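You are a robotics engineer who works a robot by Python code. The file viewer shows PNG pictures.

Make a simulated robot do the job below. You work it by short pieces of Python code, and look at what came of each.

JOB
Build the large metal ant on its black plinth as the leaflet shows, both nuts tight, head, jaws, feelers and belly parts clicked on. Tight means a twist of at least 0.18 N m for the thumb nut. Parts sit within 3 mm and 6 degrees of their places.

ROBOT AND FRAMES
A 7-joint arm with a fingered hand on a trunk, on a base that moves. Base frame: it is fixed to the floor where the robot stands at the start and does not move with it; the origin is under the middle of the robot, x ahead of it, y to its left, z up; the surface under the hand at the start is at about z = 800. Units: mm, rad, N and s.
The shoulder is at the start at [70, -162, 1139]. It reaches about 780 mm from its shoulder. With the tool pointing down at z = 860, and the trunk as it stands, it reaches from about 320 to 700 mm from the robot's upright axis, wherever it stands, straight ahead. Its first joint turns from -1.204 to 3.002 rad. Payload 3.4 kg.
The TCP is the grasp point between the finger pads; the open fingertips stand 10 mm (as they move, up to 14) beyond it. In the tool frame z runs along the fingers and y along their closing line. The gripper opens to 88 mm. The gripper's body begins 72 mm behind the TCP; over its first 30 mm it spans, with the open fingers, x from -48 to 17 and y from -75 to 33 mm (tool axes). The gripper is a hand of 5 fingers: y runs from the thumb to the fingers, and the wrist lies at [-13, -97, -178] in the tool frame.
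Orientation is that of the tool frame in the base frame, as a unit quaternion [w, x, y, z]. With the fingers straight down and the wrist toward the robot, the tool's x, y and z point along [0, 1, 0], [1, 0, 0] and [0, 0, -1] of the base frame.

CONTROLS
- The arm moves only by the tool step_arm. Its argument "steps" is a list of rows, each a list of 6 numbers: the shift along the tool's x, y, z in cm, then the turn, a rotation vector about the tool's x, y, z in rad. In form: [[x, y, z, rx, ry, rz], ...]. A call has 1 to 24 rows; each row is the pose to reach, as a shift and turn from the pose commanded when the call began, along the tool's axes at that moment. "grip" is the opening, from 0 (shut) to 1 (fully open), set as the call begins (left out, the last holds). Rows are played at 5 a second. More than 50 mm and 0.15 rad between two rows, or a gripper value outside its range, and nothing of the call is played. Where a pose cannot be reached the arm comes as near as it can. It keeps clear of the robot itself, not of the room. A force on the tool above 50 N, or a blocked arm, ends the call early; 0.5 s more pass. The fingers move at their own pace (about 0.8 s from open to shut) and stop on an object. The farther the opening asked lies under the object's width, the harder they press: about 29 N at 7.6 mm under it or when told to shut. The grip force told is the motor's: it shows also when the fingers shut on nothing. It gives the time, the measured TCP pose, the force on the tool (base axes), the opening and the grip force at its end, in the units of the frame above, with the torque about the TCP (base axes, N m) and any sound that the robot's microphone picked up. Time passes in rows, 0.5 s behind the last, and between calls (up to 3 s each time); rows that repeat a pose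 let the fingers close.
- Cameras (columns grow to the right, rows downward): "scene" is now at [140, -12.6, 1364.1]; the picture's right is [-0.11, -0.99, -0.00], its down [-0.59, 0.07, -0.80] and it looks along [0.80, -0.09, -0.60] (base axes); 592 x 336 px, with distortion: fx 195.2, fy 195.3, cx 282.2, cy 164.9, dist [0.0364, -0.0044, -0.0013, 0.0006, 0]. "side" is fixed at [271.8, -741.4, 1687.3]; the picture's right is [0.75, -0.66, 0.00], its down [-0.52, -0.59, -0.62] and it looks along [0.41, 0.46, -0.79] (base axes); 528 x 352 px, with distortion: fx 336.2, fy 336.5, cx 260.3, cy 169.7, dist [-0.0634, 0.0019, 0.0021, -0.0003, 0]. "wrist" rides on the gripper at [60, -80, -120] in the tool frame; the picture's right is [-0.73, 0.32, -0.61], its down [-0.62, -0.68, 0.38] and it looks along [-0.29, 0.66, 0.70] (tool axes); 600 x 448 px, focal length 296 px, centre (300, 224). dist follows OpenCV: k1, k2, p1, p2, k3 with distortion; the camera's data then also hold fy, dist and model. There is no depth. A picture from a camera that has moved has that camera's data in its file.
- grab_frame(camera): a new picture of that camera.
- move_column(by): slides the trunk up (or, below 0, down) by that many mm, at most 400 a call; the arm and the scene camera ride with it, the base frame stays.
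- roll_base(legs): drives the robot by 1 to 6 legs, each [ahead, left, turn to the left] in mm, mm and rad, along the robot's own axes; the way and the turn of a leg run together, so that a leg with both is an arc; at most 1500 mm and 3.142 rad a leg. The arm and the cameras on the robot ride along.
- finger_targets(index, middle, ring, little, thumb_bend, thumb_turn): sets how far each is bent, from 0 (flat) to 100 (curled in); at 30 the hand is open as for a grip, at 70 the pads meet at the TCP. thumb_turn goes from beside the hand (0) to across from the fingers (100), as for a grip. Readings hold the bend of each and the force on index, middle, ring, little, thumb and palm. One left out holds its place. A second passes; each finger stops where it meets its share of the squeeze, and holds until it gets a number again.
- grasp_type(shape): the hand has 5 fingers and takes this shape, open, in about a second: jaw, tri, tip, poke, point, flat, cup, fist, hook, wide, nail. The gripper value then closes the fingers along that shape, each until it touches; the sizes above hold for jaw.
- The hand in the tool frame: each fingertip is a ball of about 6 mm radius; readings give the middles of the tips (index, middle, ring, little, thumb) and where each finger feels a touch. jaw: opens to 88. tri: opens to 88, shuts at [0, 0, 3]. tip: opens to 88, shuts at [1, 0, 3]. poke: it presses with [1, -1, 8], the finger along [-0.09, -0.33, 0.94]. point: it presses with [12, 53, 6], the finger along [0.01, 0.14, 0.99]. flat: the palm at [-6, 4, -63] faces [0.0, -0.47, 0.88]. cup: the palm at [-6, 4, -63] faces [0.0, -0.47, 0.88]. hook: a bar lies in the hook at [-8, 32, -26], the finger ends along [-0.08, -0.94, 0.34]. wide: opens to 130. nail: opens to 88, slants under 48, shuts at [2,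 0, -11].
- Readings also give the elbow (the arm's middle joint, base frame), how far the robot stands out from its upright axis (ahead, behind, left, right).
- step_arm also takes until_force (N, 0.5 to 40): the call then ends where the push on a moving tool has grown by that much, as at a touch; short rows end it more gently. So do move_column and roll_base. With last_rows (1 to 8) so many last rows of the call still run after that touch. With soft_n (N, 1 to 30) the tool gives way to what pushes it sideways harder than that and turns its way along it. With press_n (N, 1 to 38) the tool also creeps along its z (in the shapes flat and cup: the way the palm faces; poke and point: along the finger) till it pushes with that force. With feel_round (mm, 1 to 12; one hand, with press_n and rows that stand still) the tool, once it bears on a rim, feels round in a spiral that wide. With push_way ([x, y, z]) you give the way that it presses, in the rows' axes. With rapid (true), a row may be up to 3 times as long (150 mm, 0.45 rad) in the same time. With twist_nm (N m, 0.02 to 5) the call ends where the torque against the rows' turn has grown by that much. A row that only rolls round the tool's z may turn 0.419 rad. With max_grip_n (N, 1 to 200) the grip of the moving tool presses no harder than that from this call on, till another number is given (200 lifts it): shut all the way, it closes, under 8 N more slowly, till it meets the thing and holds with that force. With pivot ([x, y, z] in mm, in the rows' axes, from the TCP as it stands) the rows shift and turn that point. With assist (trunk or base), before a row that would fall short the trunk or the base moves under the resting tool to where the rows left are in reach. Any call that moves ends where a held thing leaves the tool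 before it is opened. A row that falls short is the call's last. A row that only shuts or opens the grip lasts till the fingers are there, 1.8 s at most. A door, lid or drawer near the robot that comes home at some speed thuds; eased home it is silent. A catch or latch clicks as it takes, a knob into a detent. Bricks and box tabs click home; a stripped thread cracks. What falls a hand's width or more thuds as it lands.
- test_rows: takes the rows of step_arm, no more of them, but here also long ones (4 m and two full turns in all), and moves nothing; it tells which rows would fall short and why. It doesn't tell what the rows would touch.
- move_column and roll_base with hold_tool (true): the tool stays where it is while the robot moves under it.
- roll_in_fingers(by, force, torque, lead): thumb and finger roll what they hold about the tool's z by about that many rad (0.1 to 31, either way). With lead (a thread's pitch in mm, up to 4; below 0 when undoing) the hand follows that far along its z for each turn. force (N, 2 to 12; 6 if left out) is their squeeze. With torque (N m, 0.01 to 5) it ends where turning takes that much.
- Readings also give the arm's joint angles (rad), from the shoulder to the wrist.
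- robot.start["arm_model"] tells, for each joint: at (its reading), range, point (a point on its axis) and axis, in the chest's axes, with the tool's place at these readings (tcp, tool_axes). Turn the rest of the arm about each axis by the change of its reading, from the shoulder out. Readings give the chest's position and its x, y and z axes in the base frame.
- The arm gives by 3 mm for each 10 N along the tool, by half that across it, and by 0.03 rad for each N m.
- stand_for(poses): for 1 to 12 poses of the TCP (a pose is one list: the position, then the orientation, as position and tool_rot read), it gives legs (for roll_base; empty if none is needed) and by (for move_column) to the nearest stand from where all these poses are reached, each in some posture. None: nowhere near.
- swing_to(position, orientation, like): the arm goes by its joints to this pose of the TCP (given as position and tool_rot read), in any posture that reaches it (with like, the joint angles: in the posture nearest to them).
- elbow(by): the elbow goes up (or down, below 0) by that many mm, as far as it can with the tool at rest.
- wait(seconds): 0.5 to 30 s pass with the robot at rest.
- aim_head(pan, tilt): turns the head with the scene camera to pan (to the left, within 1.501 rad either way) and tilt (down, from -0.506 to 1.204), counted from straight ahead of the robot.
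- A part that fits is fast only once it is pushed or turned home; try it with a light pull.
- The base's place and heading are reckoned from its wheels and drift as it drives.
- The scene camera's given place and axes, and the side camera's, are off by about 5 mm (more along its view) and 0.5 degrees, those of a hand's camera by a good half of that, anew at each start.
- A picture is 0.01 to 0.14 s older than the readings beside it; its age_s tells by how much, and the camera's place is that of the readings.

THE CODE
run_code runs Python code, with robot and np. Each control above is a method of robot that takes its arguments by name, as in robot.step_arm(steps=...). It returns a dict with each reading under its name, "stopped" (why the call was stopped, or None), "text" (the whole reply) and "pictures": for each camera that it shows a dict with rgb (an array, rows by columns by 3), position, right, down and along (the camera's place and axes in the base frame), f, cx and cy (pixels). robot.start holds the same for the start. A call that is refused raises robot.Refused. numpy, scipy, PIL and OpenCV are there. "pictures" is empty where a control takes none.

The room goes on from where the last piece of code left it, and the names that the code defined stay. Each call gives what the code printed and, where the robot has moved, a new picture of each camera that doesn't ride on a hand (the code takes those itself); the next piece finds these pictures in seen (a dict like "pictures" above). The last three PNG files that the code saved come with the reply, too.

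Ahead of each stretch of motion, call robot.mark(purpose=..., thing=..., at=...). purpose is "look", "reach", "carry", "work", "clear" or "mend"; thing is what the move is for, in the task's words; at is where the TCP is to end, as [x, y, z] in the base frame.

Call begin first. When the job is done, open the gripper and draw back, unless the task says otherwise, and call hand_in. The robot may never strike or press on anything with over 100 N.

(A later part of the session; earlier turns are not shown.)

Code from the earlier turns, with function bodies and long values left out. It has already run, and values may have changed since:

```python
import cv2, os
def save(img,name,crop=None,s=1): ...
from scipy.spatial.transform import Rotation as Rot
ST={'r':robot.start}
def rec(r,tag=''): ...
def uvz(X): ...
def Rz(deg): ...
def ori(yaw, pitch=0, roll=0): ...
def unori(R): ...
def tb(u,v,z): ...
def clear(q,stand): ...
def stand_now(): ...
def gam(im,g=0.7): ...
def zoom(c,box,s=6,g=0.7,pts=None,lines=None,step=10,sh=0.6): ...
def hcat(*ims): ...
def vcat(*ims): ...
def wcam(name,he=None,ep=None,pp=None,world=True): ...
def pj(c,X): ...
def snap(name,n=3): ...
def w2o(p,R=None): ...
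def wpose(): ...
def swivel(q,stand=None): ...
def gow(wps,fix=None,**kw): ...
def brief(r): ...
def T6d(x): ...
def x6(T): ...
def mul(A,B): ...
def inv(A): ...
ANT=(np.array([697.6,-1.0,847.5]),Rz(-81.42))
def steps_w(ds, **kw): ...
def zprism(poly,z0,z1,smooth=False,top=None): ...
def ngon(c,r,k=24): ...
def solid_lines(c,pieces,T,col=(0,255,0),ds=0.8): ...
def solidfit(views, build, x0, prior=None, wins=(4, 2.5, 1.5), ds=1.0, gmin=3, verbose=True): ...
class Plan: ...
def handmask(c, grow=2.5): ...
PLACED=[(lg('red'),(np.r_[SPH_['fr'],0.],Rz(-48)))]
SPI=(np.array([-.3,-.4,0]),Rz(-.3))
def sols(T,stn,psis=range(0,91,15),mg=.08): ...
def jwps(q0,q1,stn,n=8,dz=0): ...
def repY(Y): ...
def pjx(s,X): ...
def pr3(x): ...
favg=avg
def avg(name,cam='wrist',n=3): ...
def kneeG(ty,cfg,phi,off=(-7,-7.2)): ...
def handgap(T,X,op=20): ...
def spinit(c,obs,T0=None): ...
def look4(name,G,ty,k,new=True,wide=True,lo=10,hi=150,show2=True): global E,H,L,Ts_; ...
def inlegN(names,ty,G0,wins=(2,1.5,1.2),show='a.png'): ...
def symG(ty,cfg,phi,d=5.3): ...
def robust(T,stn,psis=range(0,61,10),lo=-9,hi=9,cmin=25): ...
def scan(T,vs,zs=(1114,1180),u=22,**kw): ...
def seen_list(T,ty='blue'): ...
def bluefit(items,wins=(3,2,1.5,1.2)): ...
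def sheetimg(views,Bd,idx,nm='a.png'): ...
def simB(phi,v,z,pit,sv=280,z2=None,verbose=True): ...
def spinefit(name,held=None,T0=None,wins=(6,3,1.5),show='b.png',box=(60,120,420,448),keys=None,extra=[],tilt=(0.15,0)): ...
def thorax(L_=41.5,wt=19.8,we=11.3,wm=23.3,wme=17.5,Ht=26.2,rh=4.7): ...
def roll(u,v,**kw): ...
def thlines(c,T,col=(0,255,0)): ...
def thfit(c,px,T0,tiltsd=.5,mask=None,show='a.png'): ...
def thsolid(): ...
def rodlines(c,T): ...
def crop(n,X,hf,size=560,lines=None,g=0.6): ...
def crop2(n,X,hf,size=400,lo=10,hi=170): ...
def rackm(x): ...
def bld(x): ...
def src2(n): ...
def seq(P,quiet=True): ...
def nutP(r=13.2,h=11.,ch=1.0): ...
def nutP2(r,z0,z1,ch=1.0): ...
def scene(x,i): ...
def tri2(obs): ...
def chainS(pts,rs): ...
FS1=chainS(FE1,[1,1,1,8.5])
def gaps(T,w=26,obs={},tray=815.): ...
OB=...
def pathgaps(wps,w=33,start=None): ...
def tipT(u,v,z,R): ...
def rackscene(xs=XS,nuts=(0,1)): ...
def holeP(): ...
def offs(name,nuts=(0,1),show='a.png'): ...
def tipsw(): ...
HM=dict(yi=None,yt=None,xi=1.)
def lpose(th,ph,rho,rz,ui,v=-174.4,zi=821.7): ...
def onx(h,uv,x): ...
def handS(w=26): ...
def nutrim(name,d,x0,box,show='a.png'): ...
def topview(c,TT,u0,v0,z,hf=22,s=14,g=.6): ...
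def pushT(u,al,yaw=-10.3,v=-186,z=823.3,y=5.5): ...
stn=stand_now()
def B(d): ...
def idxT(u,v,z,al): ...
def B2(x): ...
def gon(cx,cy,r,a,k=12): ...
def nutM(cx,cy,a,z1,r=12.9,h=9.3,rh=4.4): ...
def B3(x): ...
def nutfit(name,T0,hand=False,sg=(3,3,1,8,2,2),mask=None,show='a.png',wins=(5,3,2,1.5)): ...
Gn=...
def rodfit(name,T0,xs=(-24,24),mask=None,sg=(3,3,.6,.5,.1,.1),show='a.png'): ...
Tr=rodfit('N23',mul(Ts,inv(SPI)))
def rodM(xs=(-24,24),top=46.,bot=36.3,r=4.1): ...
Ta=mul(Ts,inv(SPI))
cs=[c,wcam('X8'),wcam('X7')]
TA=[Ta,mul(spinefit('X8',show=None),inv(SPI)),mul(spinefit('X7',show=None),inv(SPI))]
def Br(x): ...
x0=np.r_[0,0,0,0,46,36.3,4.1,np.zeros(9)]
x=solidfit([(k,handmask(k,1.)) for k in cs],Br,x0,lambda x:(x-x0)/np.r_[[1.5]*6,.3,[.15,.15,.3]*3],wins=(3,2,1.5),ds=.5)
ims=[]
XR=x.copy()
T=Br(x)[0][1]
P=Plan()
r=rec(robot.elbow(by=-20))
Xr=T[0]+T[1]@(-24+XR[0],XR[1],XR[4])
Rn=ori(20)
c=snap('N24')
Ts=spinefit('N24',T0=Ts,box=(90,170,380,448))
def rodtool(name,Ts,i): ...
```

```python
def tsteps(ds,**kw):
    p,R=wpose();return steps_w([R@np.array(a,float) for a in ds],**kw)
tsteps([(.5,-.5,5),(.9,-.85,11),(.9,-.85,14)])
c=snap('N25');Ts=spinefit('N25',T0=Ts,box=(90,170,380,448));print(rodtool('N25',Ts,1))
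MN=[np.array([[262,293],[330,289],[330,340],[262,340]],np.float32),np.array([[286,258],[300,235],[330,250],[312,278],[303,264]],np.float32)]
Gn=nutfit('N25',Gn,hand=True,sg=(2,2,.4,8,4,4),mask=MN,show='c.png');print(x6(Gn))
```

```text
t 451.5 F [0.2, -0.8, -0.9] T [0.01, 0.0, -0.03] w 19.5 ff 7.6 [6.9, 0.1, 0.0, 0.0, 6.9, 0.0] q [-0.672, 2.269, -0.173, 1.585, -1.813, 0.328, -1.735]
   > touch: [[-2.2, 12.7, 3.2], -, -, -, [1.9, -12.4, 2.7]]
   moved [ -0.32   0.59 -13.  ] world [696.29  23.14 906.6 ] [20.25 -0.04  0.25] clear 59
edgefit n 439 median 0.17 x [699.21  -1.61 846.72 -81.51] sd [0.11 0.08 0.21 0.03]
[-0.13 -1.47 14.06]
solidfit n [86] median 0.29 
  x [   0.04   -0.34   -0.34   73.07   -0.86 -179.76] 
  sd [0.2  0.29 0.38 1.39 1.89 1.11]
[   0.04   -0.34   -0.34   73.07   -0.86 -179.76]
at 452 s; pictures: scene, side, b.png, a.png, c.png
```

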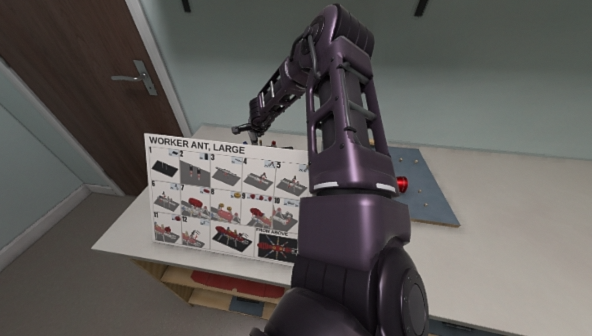

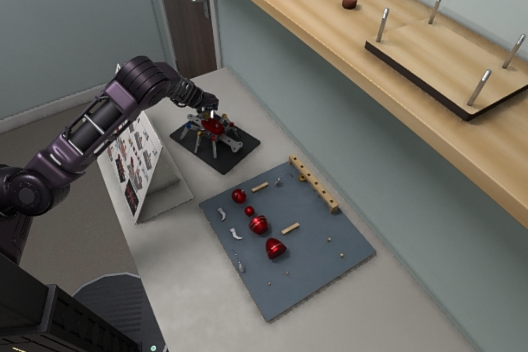

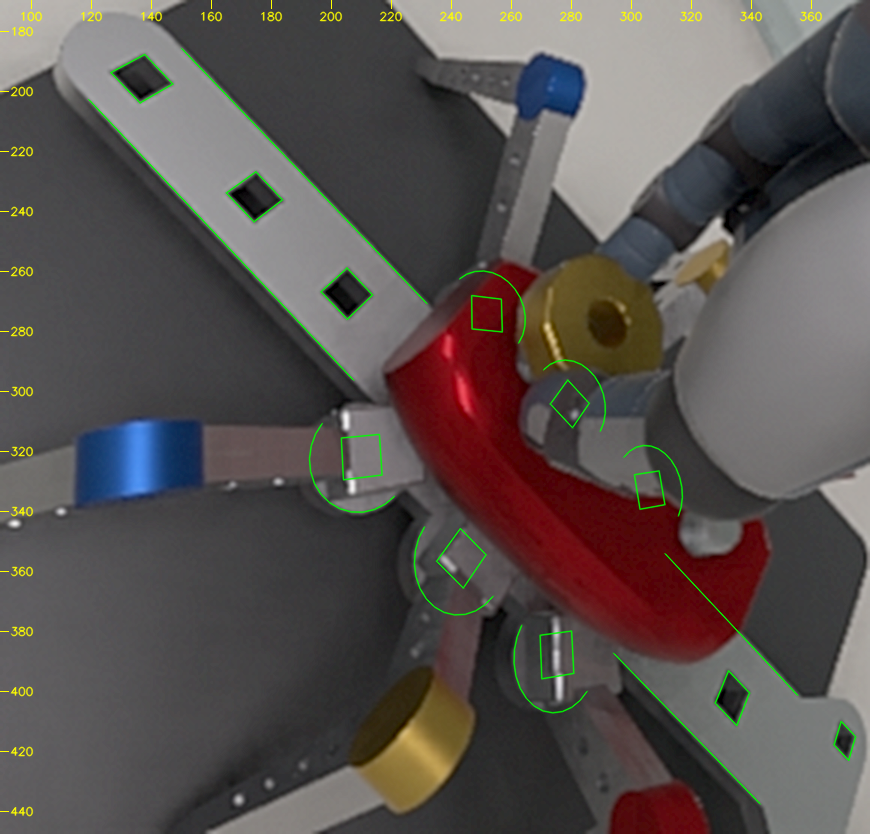

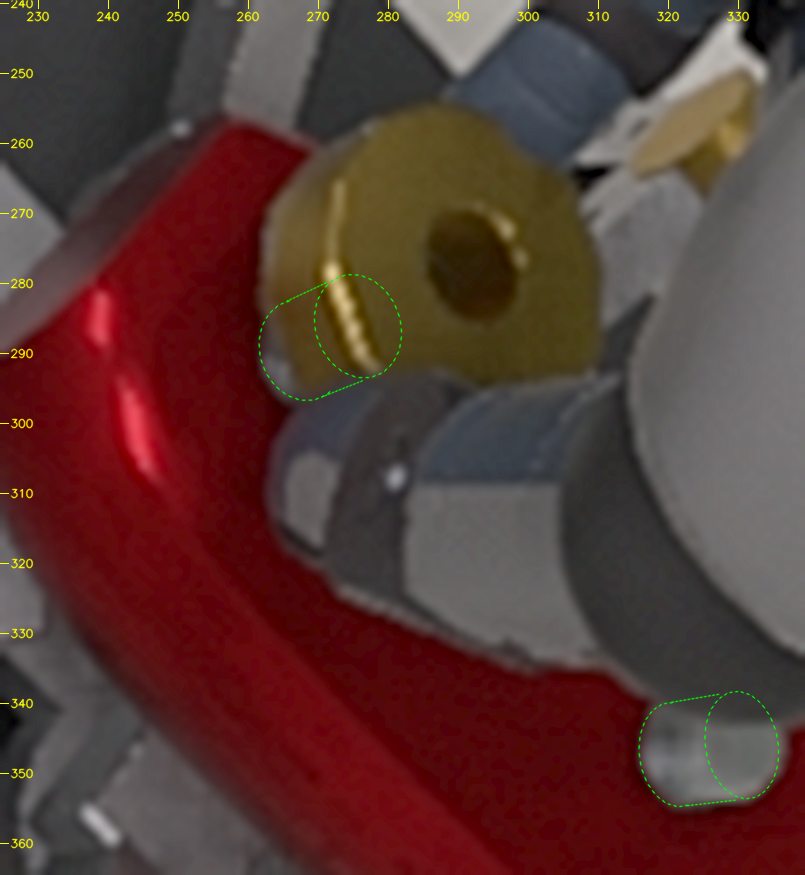

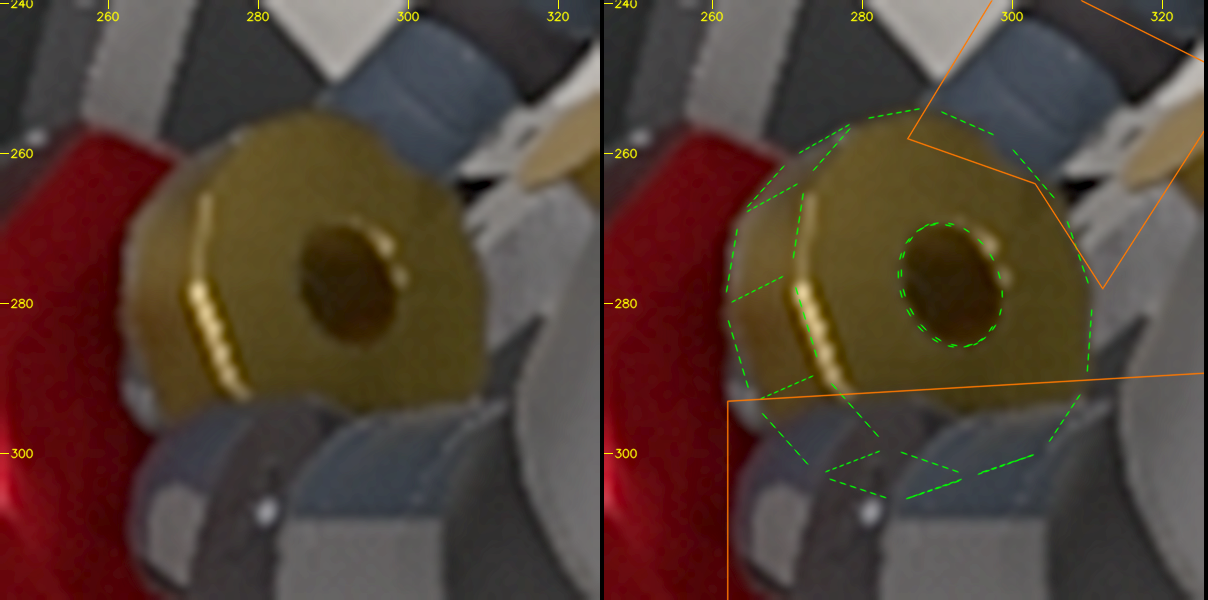

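```python
r=tsteps([(-.15,-1.1,.3),(-.15,-1.1,1.5),(-.15,-1.1,2.7),(-.15,-1.1,3.9),(-.15,-1.1,5.1),(-.15,-1.1,6.3),(-.15,-1.1,7.5)],until_force=3.5)
c=snap('N26');Ts=spinefit('N26',T0=Ts,show=None);print(rodtool('N26',Ts,1))
Gn=nutfit('N26',Gn,hand=True,sg=(2,2,1,8,4,4),mask=MN,show='c.png');print(x6(Gn));print(r['text'][-600:])
```

```text
t 453.1 F [1.3, 0.1, 2.8] T [0.03, 0.01, -0.02] w 19.1 ff 7.3 [8.1, 0.0, 0.0, 0.0, 6.7, 0.1] q [-0.684, 2.251, -0.157, 1.59, -1.869, 0.339, -1.691]
   > touch: [[-1.0, 14.3, 2.2], -, -, -, [-0.5, -10.8, 1.6]]
   moved [-1.7  -0.14 -5.5 ] world [694.59  23.   901.1 ] [20.25  0.05  0.32] clear 54
edgefit n 434 median 0.17 x [699.1   -1.07 846.99 -81.45] sd [0.1  0.07 0.18 0.03]
[-0.02  0.22  8.28]
solidfit n [84] median 0.25 
  x [  -0.16    0.24   -0.87   72.34   -1.16 -178.9 ] 
  sd [0.34 0.53 0.76 1.37 1.86 1.15]
[  -0.16    0.24   -0.87   72.34   -1.16 -178.9 ]
0.0, 17.5, 3.3], [-7.0, -2.0, -48.3], [-21.5, -4.2, -54.8], [-31.3, -4.8, -58.9], [-0.9, -15.5, 2.1]]
touch: [[-1.0, 14.3, 2.2], -, -, -, [-0.5, -10.8, 1.6]]
joint angles: [-0.684, 2.251, -0.157, 1.59, -1.869, 0.339, -1.691]
elbow: [456.1, -158.9, 1253.2]
joints allow a turn about the tool's z of: [1.571, -0.175]
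trunk travel left (down, up): [-612.0, 328.0]
robot x, y, heading: [4.1, -99.1, 0.953]
stands out: [525.0, 261.0, 261.0, 551.0]
chest position: [5.0, -99.2, 1126.2]
chest axes: [[0.5788, 0.8155, -0.0004], [-0.8155, 0.5788, 0.0025], [0.0022, -0.0011, 1.0]]
head pan, tilt: [-1.0, 0.749]
at 453 s; pictures: scene, side, a.png, c.png
```

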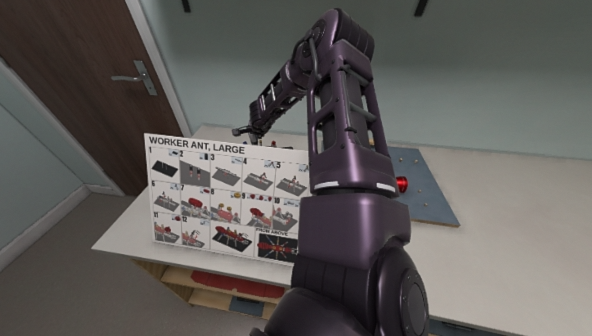

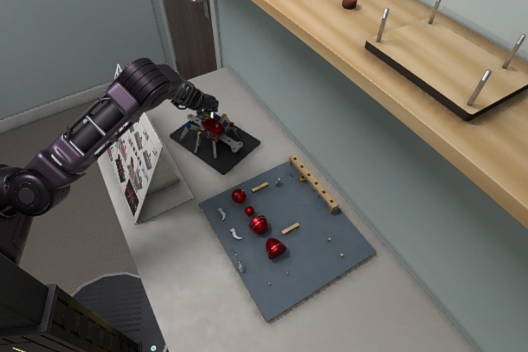

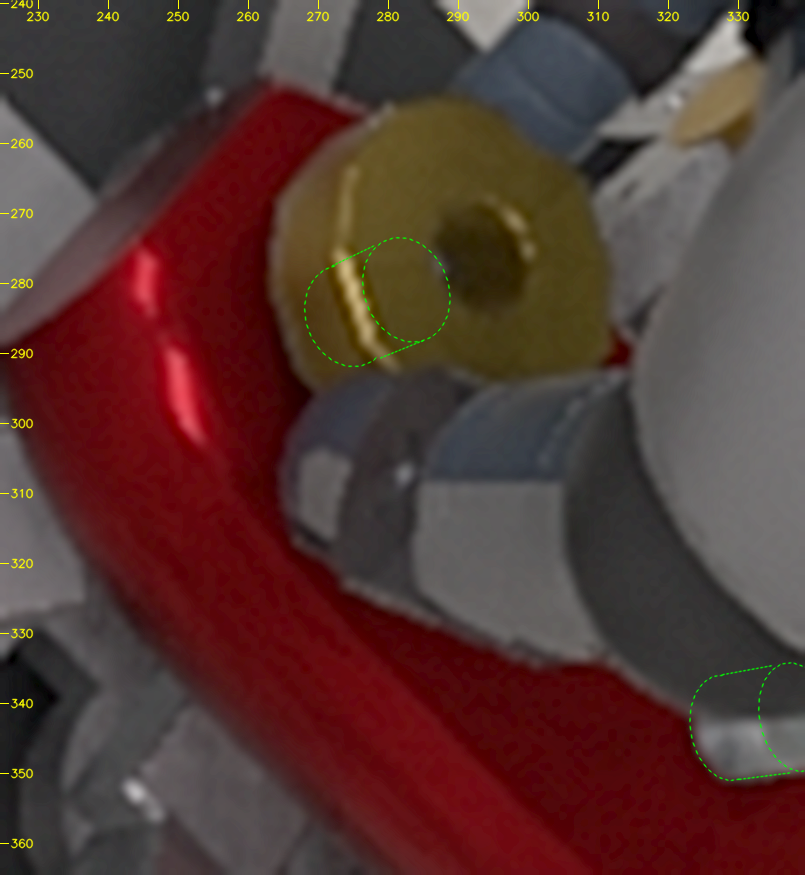

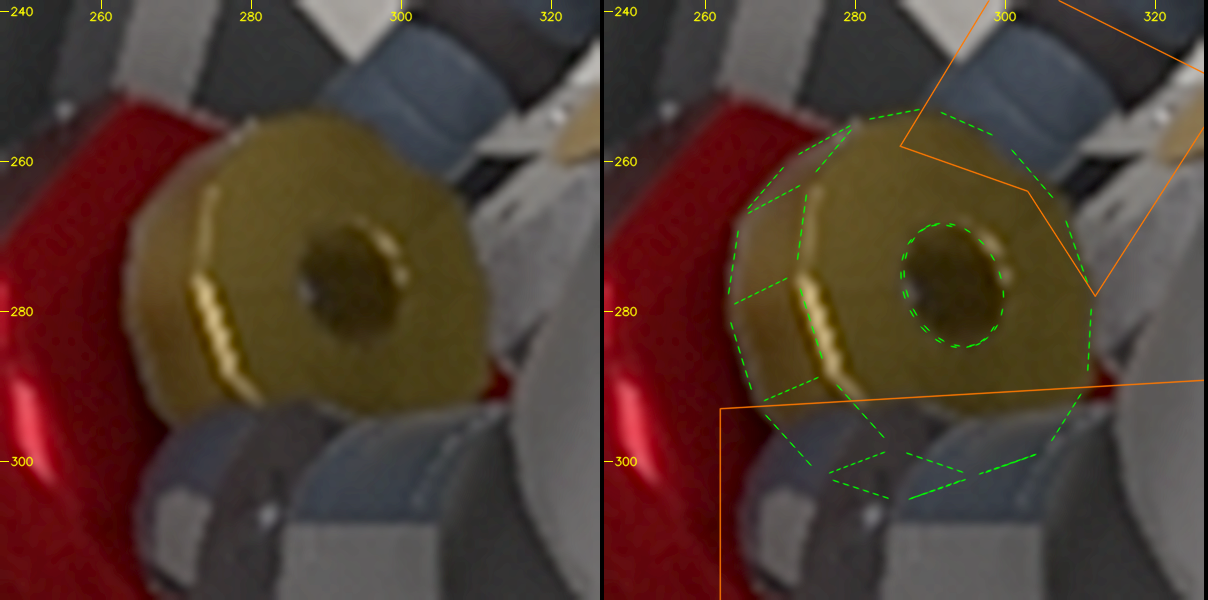

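```python
robot.mark(purpose='work',thing='first thumb nut, screw it on',at=[float(a) for a in w2o(wpose()[0]-[0,0,5])])
r=rec(robot.roll_in_fingers(by=6.28,force=6,torque=0.25,lead=1.25));print(r['text'])
c=snap('N27');Ts=spinefit('N27',T0=Ts,show=None);rt=rodtool('N27',Ts,1);print(rt)
```

```text
time_s: 471.7
position: [691.7, 10.6, 897.6]
tool_rot: [-0.002, 0.582, 0.813, 0.002]
force: [0.1, -0.9, 0.0]
ft_torque: [0.01, 0.03, 0.0]
gripper_width: 26.7
finger_force: 0.0
shape: tip
bend: [57.0, 96.0, 98.0, 98.0, 60.0, 100.0]
finger forces: [0.1, 0.1, 0.0, 0.0, 0.1, 0.1]
fingertips: [[4.6, 20.5, 4.6], [-7.3, -1.8, -43.1], [-20.4, -5.2, -50.3], [-31.5, -5.2, -53.4], [-4.7, -18.6, 2.9]]
joint angles: [-0.689, 2.246, -0.152, 1.588, -1.883, 0.34, -1.682]
elbow: [458.0, -161.6, 1256.9]
trunk travel left (down, up): [-612.0, 328.0]
robot x, y, heading: [4.1, -99.1, 0.953]
stands out: [529.0, 261.0, 261.0, 551.0]
chest position: [5.0, -99.1, 1126.2]
chest axes: [[0.5787, 0.8155, -0.0005], [-0.8155, 0.5787, 0.0024], [0.0023, -0.001, 1.0]]
head pan, tilt: [-1.0, 0.749]
fingers rolled: 6.248
strokes: 9
edgefit n 434 median 0.18 x [700.08  -1.99 846.15 -81.51] sd [0.11 0.08 0.2  0.03]
[0.09 0.76 5.63]
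at 472 s; pictures: scene, side, a.png
```

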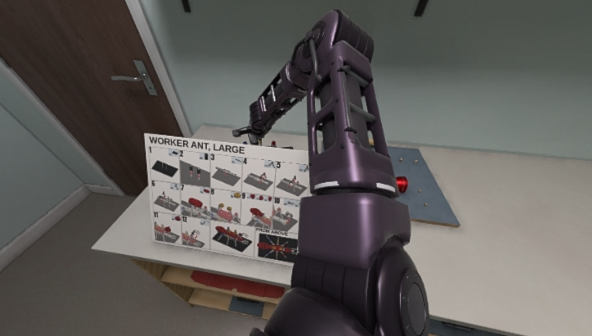

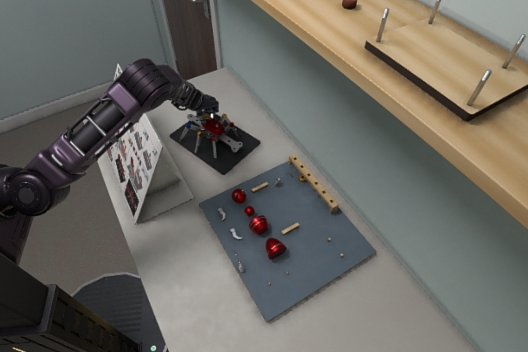

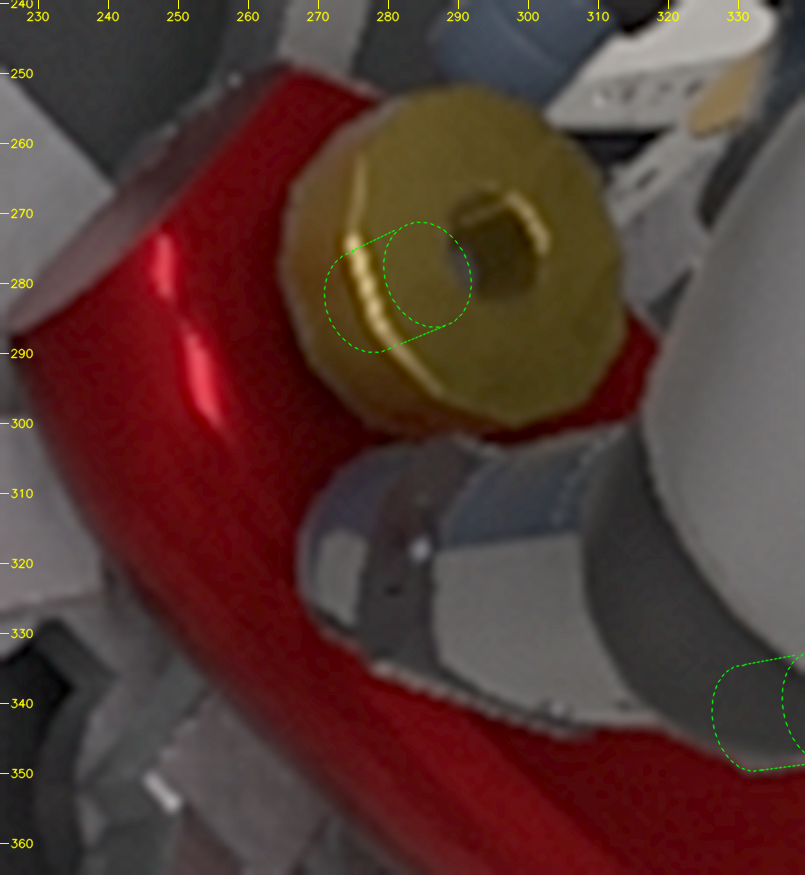

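```python
def nutz(name,Ts,i,z0,a0=None,mask=None,show='c.png'):
    c=wcam(name);Ta=mul(Ts,inv(SPI));ax=(-24+XR[0],XR[1]) if i else (24+XR[2],XR[3]);m=handmask(c,0.) if mask is None else mask;best=None
    for a in ((0,10,20) if a0 is None else (a0,)):
        x0=np.array([0,0,a,z0]);B=lambda x:[(nutM(ax[0]+x[0],ax[1]+x[1],x[2],x[3],13.09,8.4),Ta)]
        x=solidfit([(c,m)],B,x0,lambda x:(x-x0)/np.array([.12,.12,15,3]),wins=(4,2.5,1.5),verbose=False);print('  nutz',x)
    p=pj(c,Ta[0]+Ta[1]@np.r_[ax,x[3]-4]);b=(p[0]-40,p[1]-40,p[0]+40,p[1]+40);save(hcat(zoom(c,b,8),zoom(c,b,8,lines=solid_lines(c,*B(x)[0]))),show);return x
TS27=Ts
x=nutz('N26',spinefit('N26',T0=Ts,show=None),1,54.9,mask=MN,show='b.png');x=nutz('N27',TS27,1,53.5,mask=[])
```

```text
edgefit n 441 median 0.17 x [699.1   -1.07 846.99 -81.45] sd [0.1  0.07 0.18 0.03]
  nutz [-0.01  0.   -7.2  55.16]
  nutz [-0.01  0.    9.34 55.12]
  nutz [ 0.01 -0.   20.6  55.21]
  nutz [ 0.01 -0.02  3.15 53.79]
  nutz [ 0.07 -0.03  9.97 53.84]
  nutz [ 0.09 -0.05 12.06 53.86]
at 472 s; pictures: b.png, c.png
```

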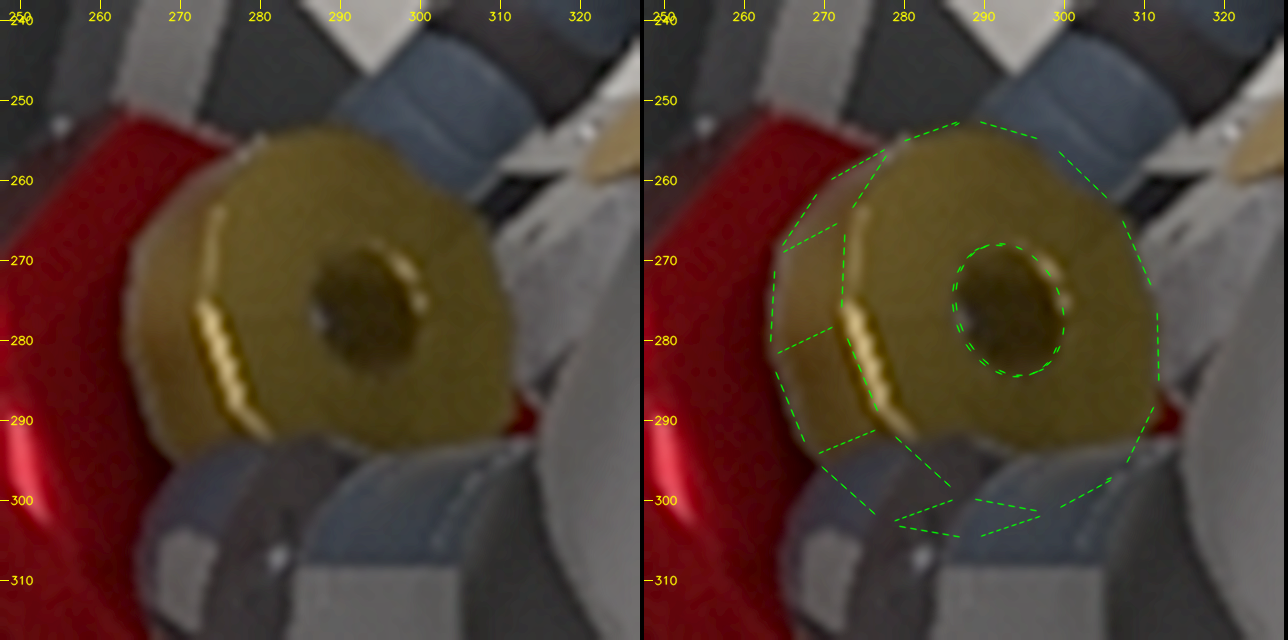

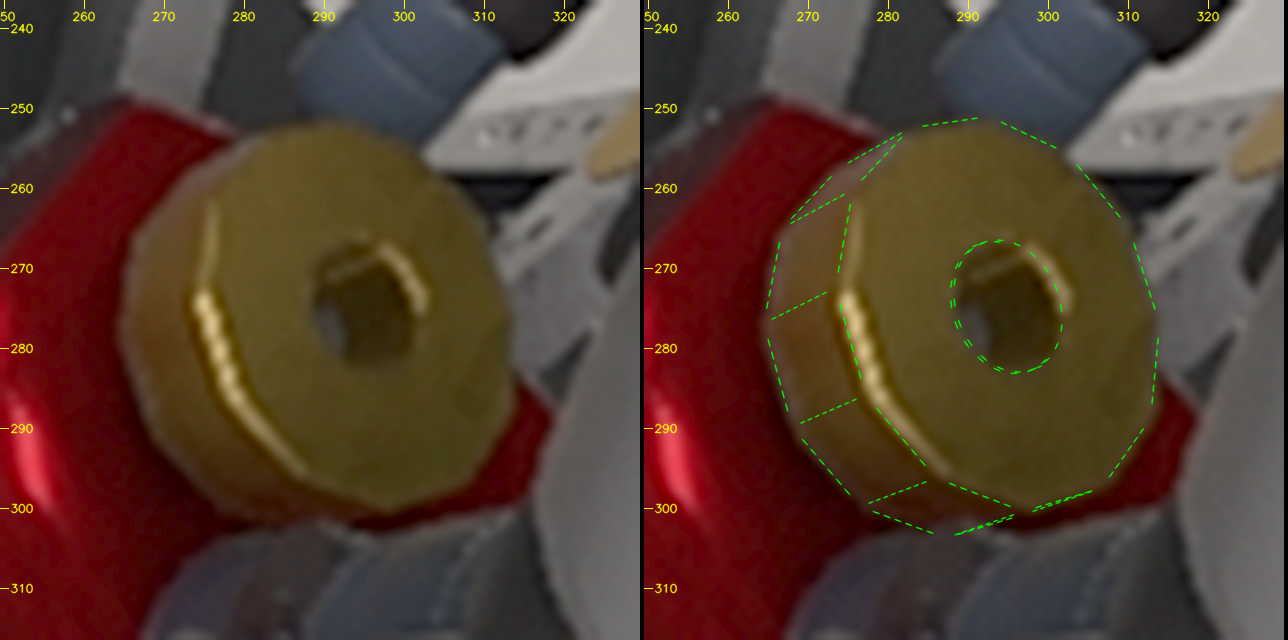

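```python
tsteps([(0,.5,-1.6)])
r=rec(robot.roll_in_fingers(by=20.5,force=6,torque=0.25,lead=1.3));print('\n'.join(l for l in r['text'].split('\n') if not l.startswith(('chest','head','stands','robot x','trunk','elbow','joint'))))
c=snap('N28');Ts=spinefit('N28',T0=Ts,show=None);rt=rodtool('N28',Ts,1);print(rt);x=nutz('N28',Ts,1,50,mask=[])
```

```text
t 472.4 F [-0.1, -0.5, 0.1] T [-0.02, 0.01, 0.02] w 28.4 ff 0.0 [0.1, 0.0, 0.0, 0.1, 0.1, 0.0] q [-0.686, 2.251, -0.157, 1.588, -1.868, 0.337, -1.693]
   moved [-0.42  0.69  2.3 ] world [694.7  22.5 899.9] [20.25  0.05  0.32] clear 55
time_s: 567.2
position: [693.5, 14.6, 895.8]
tool_rot: [0.003, 0.837, 0.547, 0.0]
force: [-0.1, -0.5, 0.0]
mean force: [-0.18, -0.08, -0.2]
ft_torque: [0.01, -0.01, -0.01]
gripper_width: 31.3
finger_force: 0.0
shape: tip
bend: [55.0, 93.0, 95.0, 96.0, 57.0, 100.0]
finger forces: [0.0, 0.1, 0.0, 0.0, 0.0, 0.0]
fingertips: [[-0.5, 22.4, 2.4], [-7.4, -3.0, -41.1], [-21.0, -7.2, -46.2], [-31.1, -7.0, -52.2], [-0.2, -22.6, 2.9]]
fingers rolled: 18.658
strokes: 29
stopped: it turns too hard, or the strokes slip, at about 0.23 N m
edgefit n 288 median 0.10 x [700.27  -0.19 847.59 -81.83] sd [0.13 0.07 0.29 0.07]
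[-1.96  0.04  2.39]
  nutz [-0.11  0.17 -3.44 50.37]
  nutz [-0.11  0.2   8.6  50.44]
  nutz [-0.1   0.17 25.76 50.35]
at 567 s; pictures: scene, side, a.png, c.png
```

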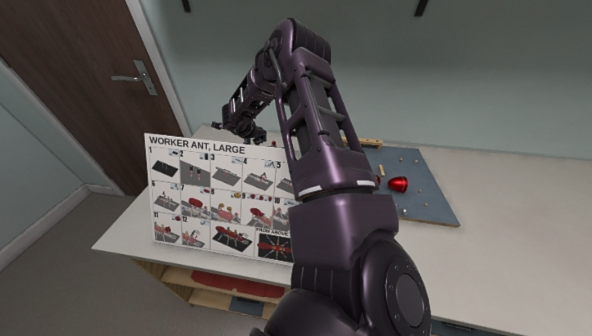

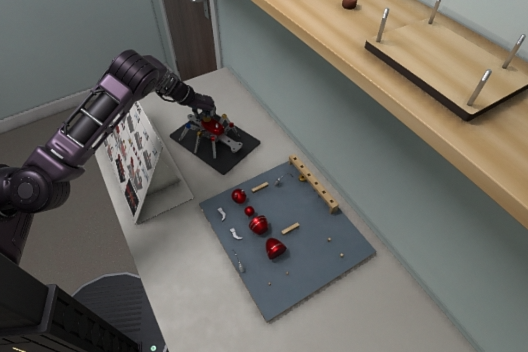

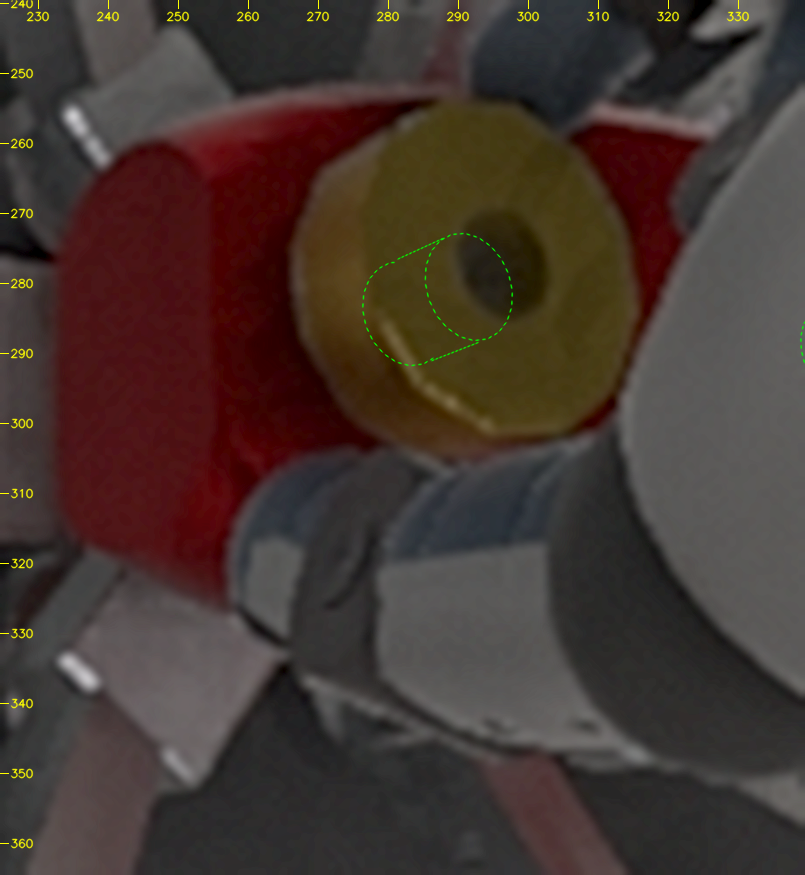

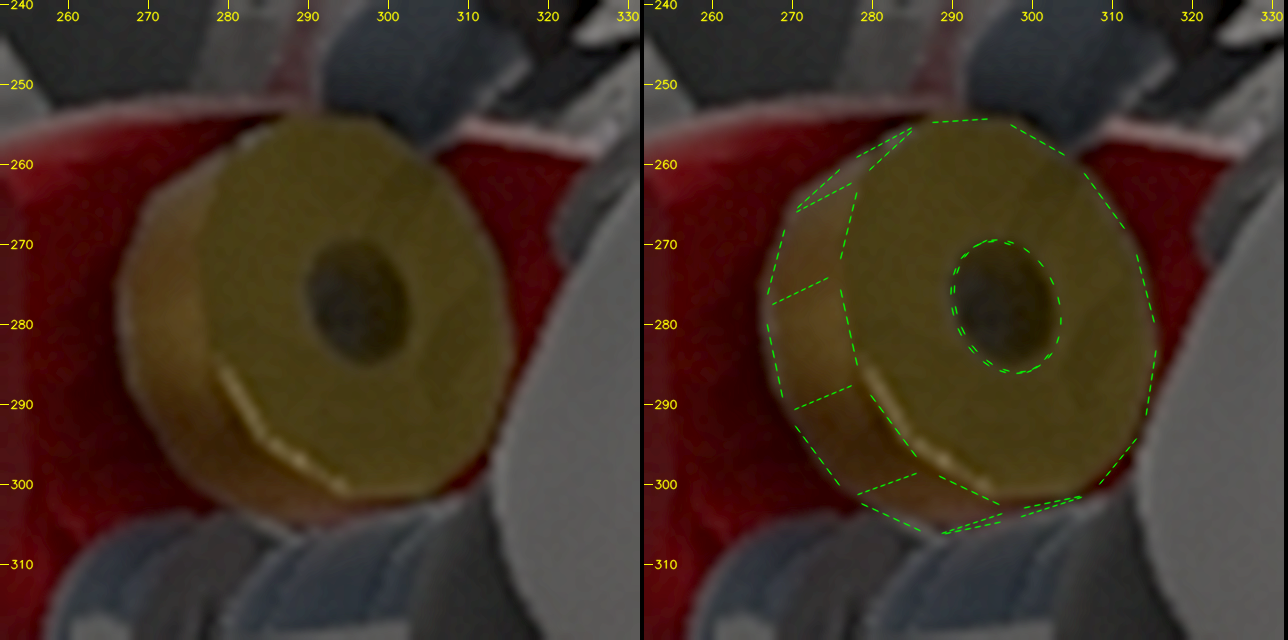

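```python
p,R=wpose();q=np.array(ST['r']['joint angles']);print(uvz(p),unori(R),q,'clear',clear(q,stand_now()),ST['r']['time_s'])
c=snap('N29');save(cv2.resize(gam(c['rgb'],0.6),None,fx=2.2,fy=2.2,interpolation=cv2.INTER_CUBIC),'b.png')
print([ (k,np.round(v['V'].min(0),1),np.round(v['V'].max(0),1)) for k,v in enumerate(PLACED[-1][0])][:8] if isinstance(PLACED,list) else type(PLACED))
a=favg('side',6);print(pjx(a,p));pp=np.ravel(pjx(a,p));save(zoom(a,(pp[0]-45,pp[1]-35,pp[0]+45,pp[1]+45),9),'a.png')
```

```text
[679.9  154.78 895.8 ] [-22.22   0.29  -0.19] [-0.89  2.39  0.03  1.49 -1.64  0.83 -1.16] clear 36.97532264149369 567.2
[(0, array([-41.2, -23.5,   0. ]), array([41.2, 23.5, 13.5])), (1, array([-41.2, -23.5,  13.5]), array([41.2, 23.5, 27. ]))]
[[206.18 115.57]]
at 567 s; pictures: b.png, a.png
```

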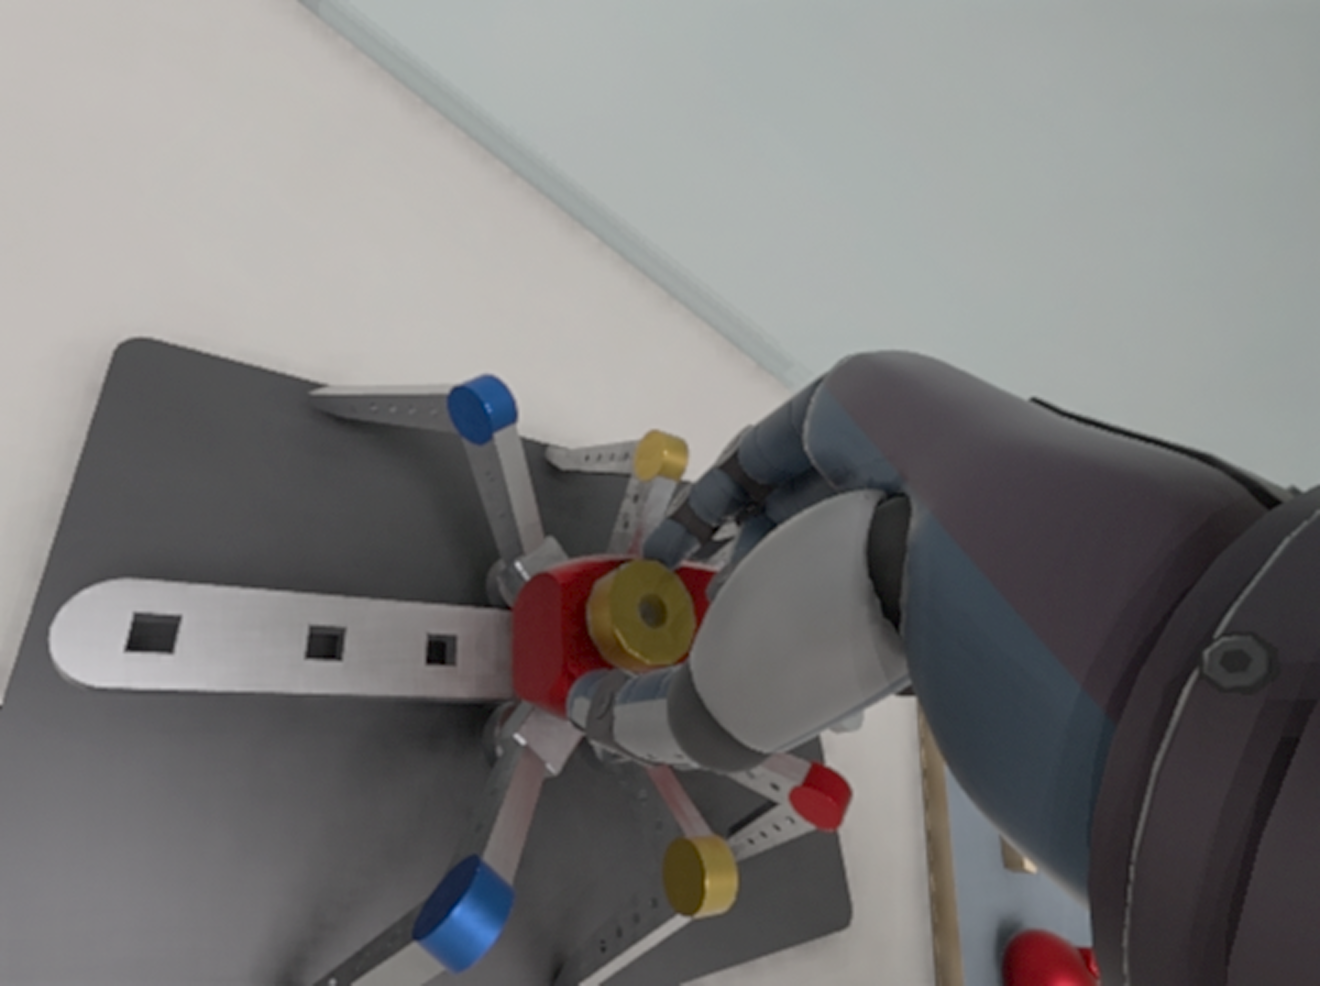

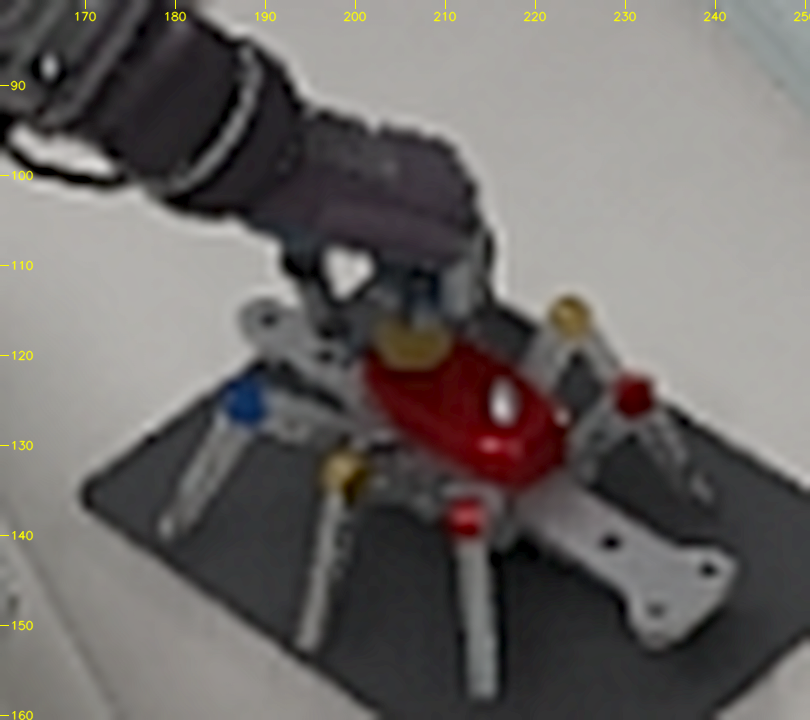

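```python
def handS(w=26):
    y=w/2+6.2;yi=HM['yi'] if HM['yi'] is not None else y;yt=HM['yt'] if HM['yt'] is not None else y;xi=HM['xi']
    ch=[[(xi,yi,4.2,6.2),(xi+(6.5-xi)*.27,yi*.6+13,-15,6.7),(xi+(6.5-xi)*.55,yi*.3+22,-32,7.2),(8,22,-62,10)],[(-6,22,-60,9),(-8,19,-29,7.4),(-8,1,-28,6.6),(-8,-3.4,-43,6.2)],
        [(-22,20,-62,9),(-22,16,-30,7.3),(-22,-2,-31,6.6),(-21,-5,-50,6.2)],[(-38,17,-67,9),(-37.4,13,-38.5,6.5),(-33,-4,-40,6.3),(-30,-5,-56,6)],
        [(0,-yt,5.3,6.8),(0,-yt*.8-13,-16,7.2),(1,-yt*.4-32,-45,10),(3,-35,-72,16)],[(-37,12,-72,11),(-36,-45,-102,13)],[(5,20,-66,13),(-3,-45,-98,20)],[(-15,-45,-110,30),(-13,-97,-178,45)],[(60,-80,-120,18),(40,-85,-150,20)]]
    S=[];lab=[]
    for k,c_ in enumerate(ch):
        c_=np.array(c_,float)
        for a,b in zip(c_[:-1],c_[1:]):
            for t in np.linspace(0,1,7): S.append(a+(b-a)*t);lab.append(['index','middle','ring','little','thumb','edge','palm','wrist','cam'][k])
    return np.array(S),lab
def lpose(th,ph,rz,ui,v,zi=822.2):
    R=Rz(rz)@ori(-100.3,0,th)@Rot.from_euler('x',ph,degrees=True).as_matrix()
    ti=R@np.array([.3,17.,4.2]);tt=R@np.array([.3,-17,5.3]);m=(ti+tt)/2
    p=tb(ui,v,0)-m;p[2]=max(zi-ti[2],zi+.6-tt[2]);return (p,R),uvz(p+ti),uvz(p+tt)
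for th in (33,36,39,42):
  for ph in (3,6):
    for rz in (-3,0):
        HM.update(yi=23,yt=23,xi=.3)
        for ui in np.arange(858,840,-.25):
            T,ti,tt=lpose(th,ph,rz,ui,-186.9);g=gaps(T,30,{'feeler':FS1})
            if g['rack'][0]>=.6: break
        g0=g['feeler'];HM.update(yi=17,yt=17)
        ex=min(gaps((T[0]+tb(-d_*.3,-d_,0),T[1]),30,{'feeler':FS1})['feeler'] for d_ in range(0,45,4))
        print(th,ph,rz,'depth',ui,ti[2].round(1),tt[2].round(1),'feeler',g0[0],g0[1],'exit',ex[0],ex[1],'tray',*g['tray'],g['rack'][1])
```

```text
33 3 -3 depth 849.0 822.2 822.8 feeler 11.5 thumb exit 7.6 thumb tray 8.9 index thumb
33 3 0 depth 848.5 822.2 822.8 feeler 9.4 thumb exit 6.2 thumb tray 8.9 index index
33 6 -3 depth 848.5 822.2 824.3 feeler 10.8 thumb exit 8.1 thumb tray 8.5 index thumb
33 6 0 depth 847.75 822.2 824.3 feeler 8.6 thumb exit 6.8 thumb tray 8.5 index index
36 3 -3 depth 850.0 822.2 822.8 feeler 10.8 little exit 6.7 thumb tray 8.7 index thumb
36 3 0 depth 849.5 822.2 822.8 feeler 8.6 thumb exit 5.4 thumb tray 8.7 index index
36 6 -3 depth 849.75 822.2 824.2 feeler 10.1 thumb exit 7.3 thumb tray 8.3 index thumb
36 6 0 depth 848.75 822.2 824.2 feeler 7.8 thumb exit 5.8 thumb tray 8.3 index index
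39 3 -3 depth 851.25 822.3 822.8 feeler 9.8 little exit 5.6 thumb tray 8.5 index thumb
39 3 0 depth 850.5 822.3 822.8 feeler 7.9 thumb exit 4.3 thumb tray 8.5 index index
39 6 -3 depth 851.0 822.2 824.1 feeler 9.4 thumb exit 6.5 thumb tray 8.1 index thumb
39 6 0 depth 849.75 822.2 824.1 feeler 6.8 thumb exit 4.8 thumb tray 8.1 index index
42 3 -3 depth 852.5 822.3 822.8 feeler 8.8 little exit 4.6 thumb tray 7.4 little thumb
42 3 0 depth 851.5 822.3 822.8 feeler 7.2 thumb exit 3.0 thumb tray 7.4 little index
42 6 -3 depth 852.25 822.2 824.0 feeler 8.8 thumb exit 5.2 thumb tray 7.3 little thumb
42 6 0 depth 851.0 822.2 824.0 feeler 6.1 thumb exit 4.0 thumb tray 7.3 little index
at 567 s; pictures: none, as the robot has not moved
```

```python
HM.update(yi=23,yt=23,xi=.3)
T3,ti,tt=lpose(38,3,-3,850.7,-186.9);PRE=(T3[0]-T3[1][:,2]*36,T3[1]);p,R=wpose()
W=[(p+[0,0,42],R),(tb(715,20,945),ori(-45,0,5)),(tb(775,-150,925),ori(-85,0,22)),(PRE[0]+tb(-12,-3,22),ori(-101,-2,35)),PRE]
print(pathgaps(W[1:],start=W[0]))
P=Plan()
for w in W: P.go([w],'w')
P=Plan().go(W);P.go([T3],'in');P.go([(T3[0]+tb(-10,-35,1),T3[1]),(T3[0]+tb(-55,-50,1),T3[1])],'out')
P.go([(tb(792,-237,862),ori(-70,0,18)),(tb(795,-237,855),ori(-40))],'up');P.go([(tb(795,-237,828),ori(-40))],'pick')
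```

```text
{'tray': (36.9, 'index'), 'rack': (11.3, 'thumb'), 'feeler': (8.7, 'thumb'), 'parts': (85.3, 'edge'), 'rails': (54.3, 'little')}
w        ok clr  38 mg 0.18 |q6| 0.83 [-0.79  2.39  0.04  1.47 -1.57  0.89 -1.28] psi 30 clr 59 [680. 155. 938.] [-22.   0.  -0.]
w        ok clr  60 mg 0.18 |q6| 0.90 [-0.47  2.21 -0.3   1.58 -1.63  0.95 -1.05] psi 33 clr 86 [715.  20. 945.] [-45.  -0.   5.]
w        ok clr  86 mg 0.36 |q6| 0.92 [-0.27  2.06 -0.71  1.41 -1.66  0.92 -0.54] psi 28 clr 99 [ 775. -150.  925.] [-85.   0.  22.]
w        ok clr  85 mg 0.44 |q6| 0.92 [-0.52  1.84 -0.46  1.16 -1.83  0.97 -0.21] psi 33 clr 85 [ 813. -191.  876.] [-101.   -2.   35.]
w        ok clr  69 mg 0.33 |q6| 0.97 [-0.82  1.76 -0.11  1.06 -1.94  0.99 -0.16] psi 37 clr 69 [ 825. -188.  854.] [-101.   -2.   38.]
go       ok clr  38 mg 0.18 |q6| 0.84 [-0.82  1.75 -0.1   1.06 -1.95  0.99 -0.17] psi 38 clr 69 [ 825. -188.  854.] [-101.   -2.   38.]
in       FAIL clr  46 mg 0.02 |q6| 0.86 [-1.13  1.78  0.11  0.89 -1.88  0.9  -0.17] psi 32 clr 53 [ 850. -205.  859.] [-103.   -3.   42.]
out      FAIL clr  50 mg 0.02 |q6| 0.77 [-0.65  1.82 -0.6   1.23 -1.93  0.77  0.09] psi 18 clr 80 [ 793. -237.  827.] [-101.   -2.   38.]
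up       ok clr  81 mg 0.50 |q6| 0.36 [-0.2   1.86 -1.03  1.09 -1.34  0.42 -1.81] psi 18 clr 112 [ 795. -237.  855.] [-40.   0.   0.]
pick     ok clr 102 mg 0.71 |q6| 0.41 [-0.25  1.79 -0.97  1.04 -1.42  0.42 -1.76] psi 20 clr 102 [ 795. -237.  828.] [-40.  -0.   0.]
at 567 s; pictures: none, as the robot has not moved
```

```python
P=Plan().go([W[0]],'lift');TS_=(PRE[0]+tb(-6,-3,24),PRE[1])
for s in sols(TS_,stn,psis=(35,45,55),mg=0.15):
    q1=s[1]
    if not -5<q1[4]+q1[6]<0 or q1[0]>1: continue
    Wj=jwps(P.q,q1,stn,n=14,dz=0);m={}
    for w in Wj:
        for k,g in gaps(w[:2],34,OB).items():
            if k not in m or g[0]<m[k][0]: m[k]=(float(g[0]),g[1])
    cl=min(clear(P.q+(q1-P.q)*t,stn) for t in np.linspace(0,1,15))
    print(s[0],q1,m,round(cl),[uvz(w[0]).round().tolist() for w in Wj[1::3]])
    P2=Plan(q1);P2.go([PRE],'pre');P2.go([T3],'in');P2.go([(T3[0]+tb(-10,-35,1),T3[1]),(T3[0]+tb(-55,-50,1),T3[1])],'out')
```

```text
lift     ok clr  38 mg 0.18 |q6| 0.83 [-0.79  2.39  0.04  1.47 -1.57  0.89 -1.28] psi 30 clr 59 [680. 155. 938.] [-22.   0.  -0.]
35 [-0.5   1.82 -0.45  1.16 -1.91  0.99 -0.15] {'tray': (60.8, 'index'), 'rack': (26.2, 'thumb'), 'feeler': (26.1, 'thumb'), 'parts': (95.9, 'edge'), 'rails': (70.6, 'little')} 59 [[721.0, 112.0, 941.0], [769.0, 40.0, 939.0], [802.0, -38.0, 927.0], [819.0, -117.0, 907.0], [819.0, -191.0, 878.0]]
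pre      ok clr  71 mg 0.34 |q6| 0.99 [-0.81  1.72 -0.06  1.06 -1.99  1.02 -0.18] psi 41 clr 71 [ 825. -188.  854.] [-101.   -2.   38.]
in       FAIL clr  46 mg 0.02 |q6| 0.86 [-1.13  1.78  0.11  0.89 -1.88  0.9  -0.17] psi 32 clr 53 [ 850. -205.  859.] [-103.   -3.   42.]
out      FAIL clr  50 mg 0.02 |q6| 0.77 [-0.65  1.82 -0.6   1.23 -1.93  0.77  0.09] psi 18 clr 80 [ 793. -237.  827.] [-101.   -2.   38.]
45 [-0.3   1.74 -0.49  1.16 -2.03  1.08 -0.2 ] {'tray': (60.7, 'index'), 'rack': (26.2, 'thumb'), 'feeler': (26.1, 'thumb'), 'parts': (95.8, 'edge'), 'rails': (70.6, 'little')} 59 [[725.0, 108.0, 949.0], [777.0, 29.0, 955.0], [809.0, -52.0, 944.0], [822.0, -128.0, 917.0], [819.0, -191.0, 878.0]]
pre      ok clr  82 mg 0.20 |q6| 1.09 [-0.28  1.52 -0.22  1.06 -2.29  1.22 -0.32] psi 65 clr 82 [ 825. -188.  854.] [-101.   -2.   38.]
in       ok clr  51 mg 0.16 |q6| 1.22 [ 0.19  1.27 -0.29  0.77 -2.62  1.22 -0.57] psi 91 clr 51 [ 847. -187.  826.] [-101.   -2.   38.]
out      ok clr  53 mg 0.20 |q6| 0.79 [-0.59  1.8  -0.62  1.23 -1.96  0.79  0.08] psi 21 clr 83 [ 793. -237.  827.] [-101.   -2.   38.]
55 [ 0.09  1.66 -0.72  1.16 -2.14  1.17 -0.25] {'tray': (60.7, 'index'), 'rack': (26.1, 'thumb'), 'feeler': (26.1, 'thumb'), 'parts': (95.8, 'edge'), 'rails': (70.6, 'little')} 59 [[735.0, 97.0, 965.0], [791.0, 1.0, 983.0], [819.0, -89.0, 970.0], [826.0, -156.0, 931.0], [819.0, -191.0, 878.0]]
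pre      ok clr  81 mg 0.23 |q6| 1.17 [ 0.11  1.55 -0.67  1.06 -2.24  1.19 -0.3 ] psi 62 clr 81 [ 825. -188.  854.] [-101.   -2.   38.]
in       ok clr  50 mg 0.22 |q6| 1.17 [ 0.31  1.34 -0.61  0.77 -2.45  1.17 -0.49] psi 79 clr 50 [ 847. -187.  826.] [-101.   -2.   38.]
out      ok clr  52 mg 0.25 |q6| 0.91 [-0.19  1.72 -0.84  1.23 -2.07  0.91  0.  ] psi 33 clr 96 [ 793. -237.  827.] [-101.   -2.   38.]
at 567 s; pictures: none, as the robot has not moved
```

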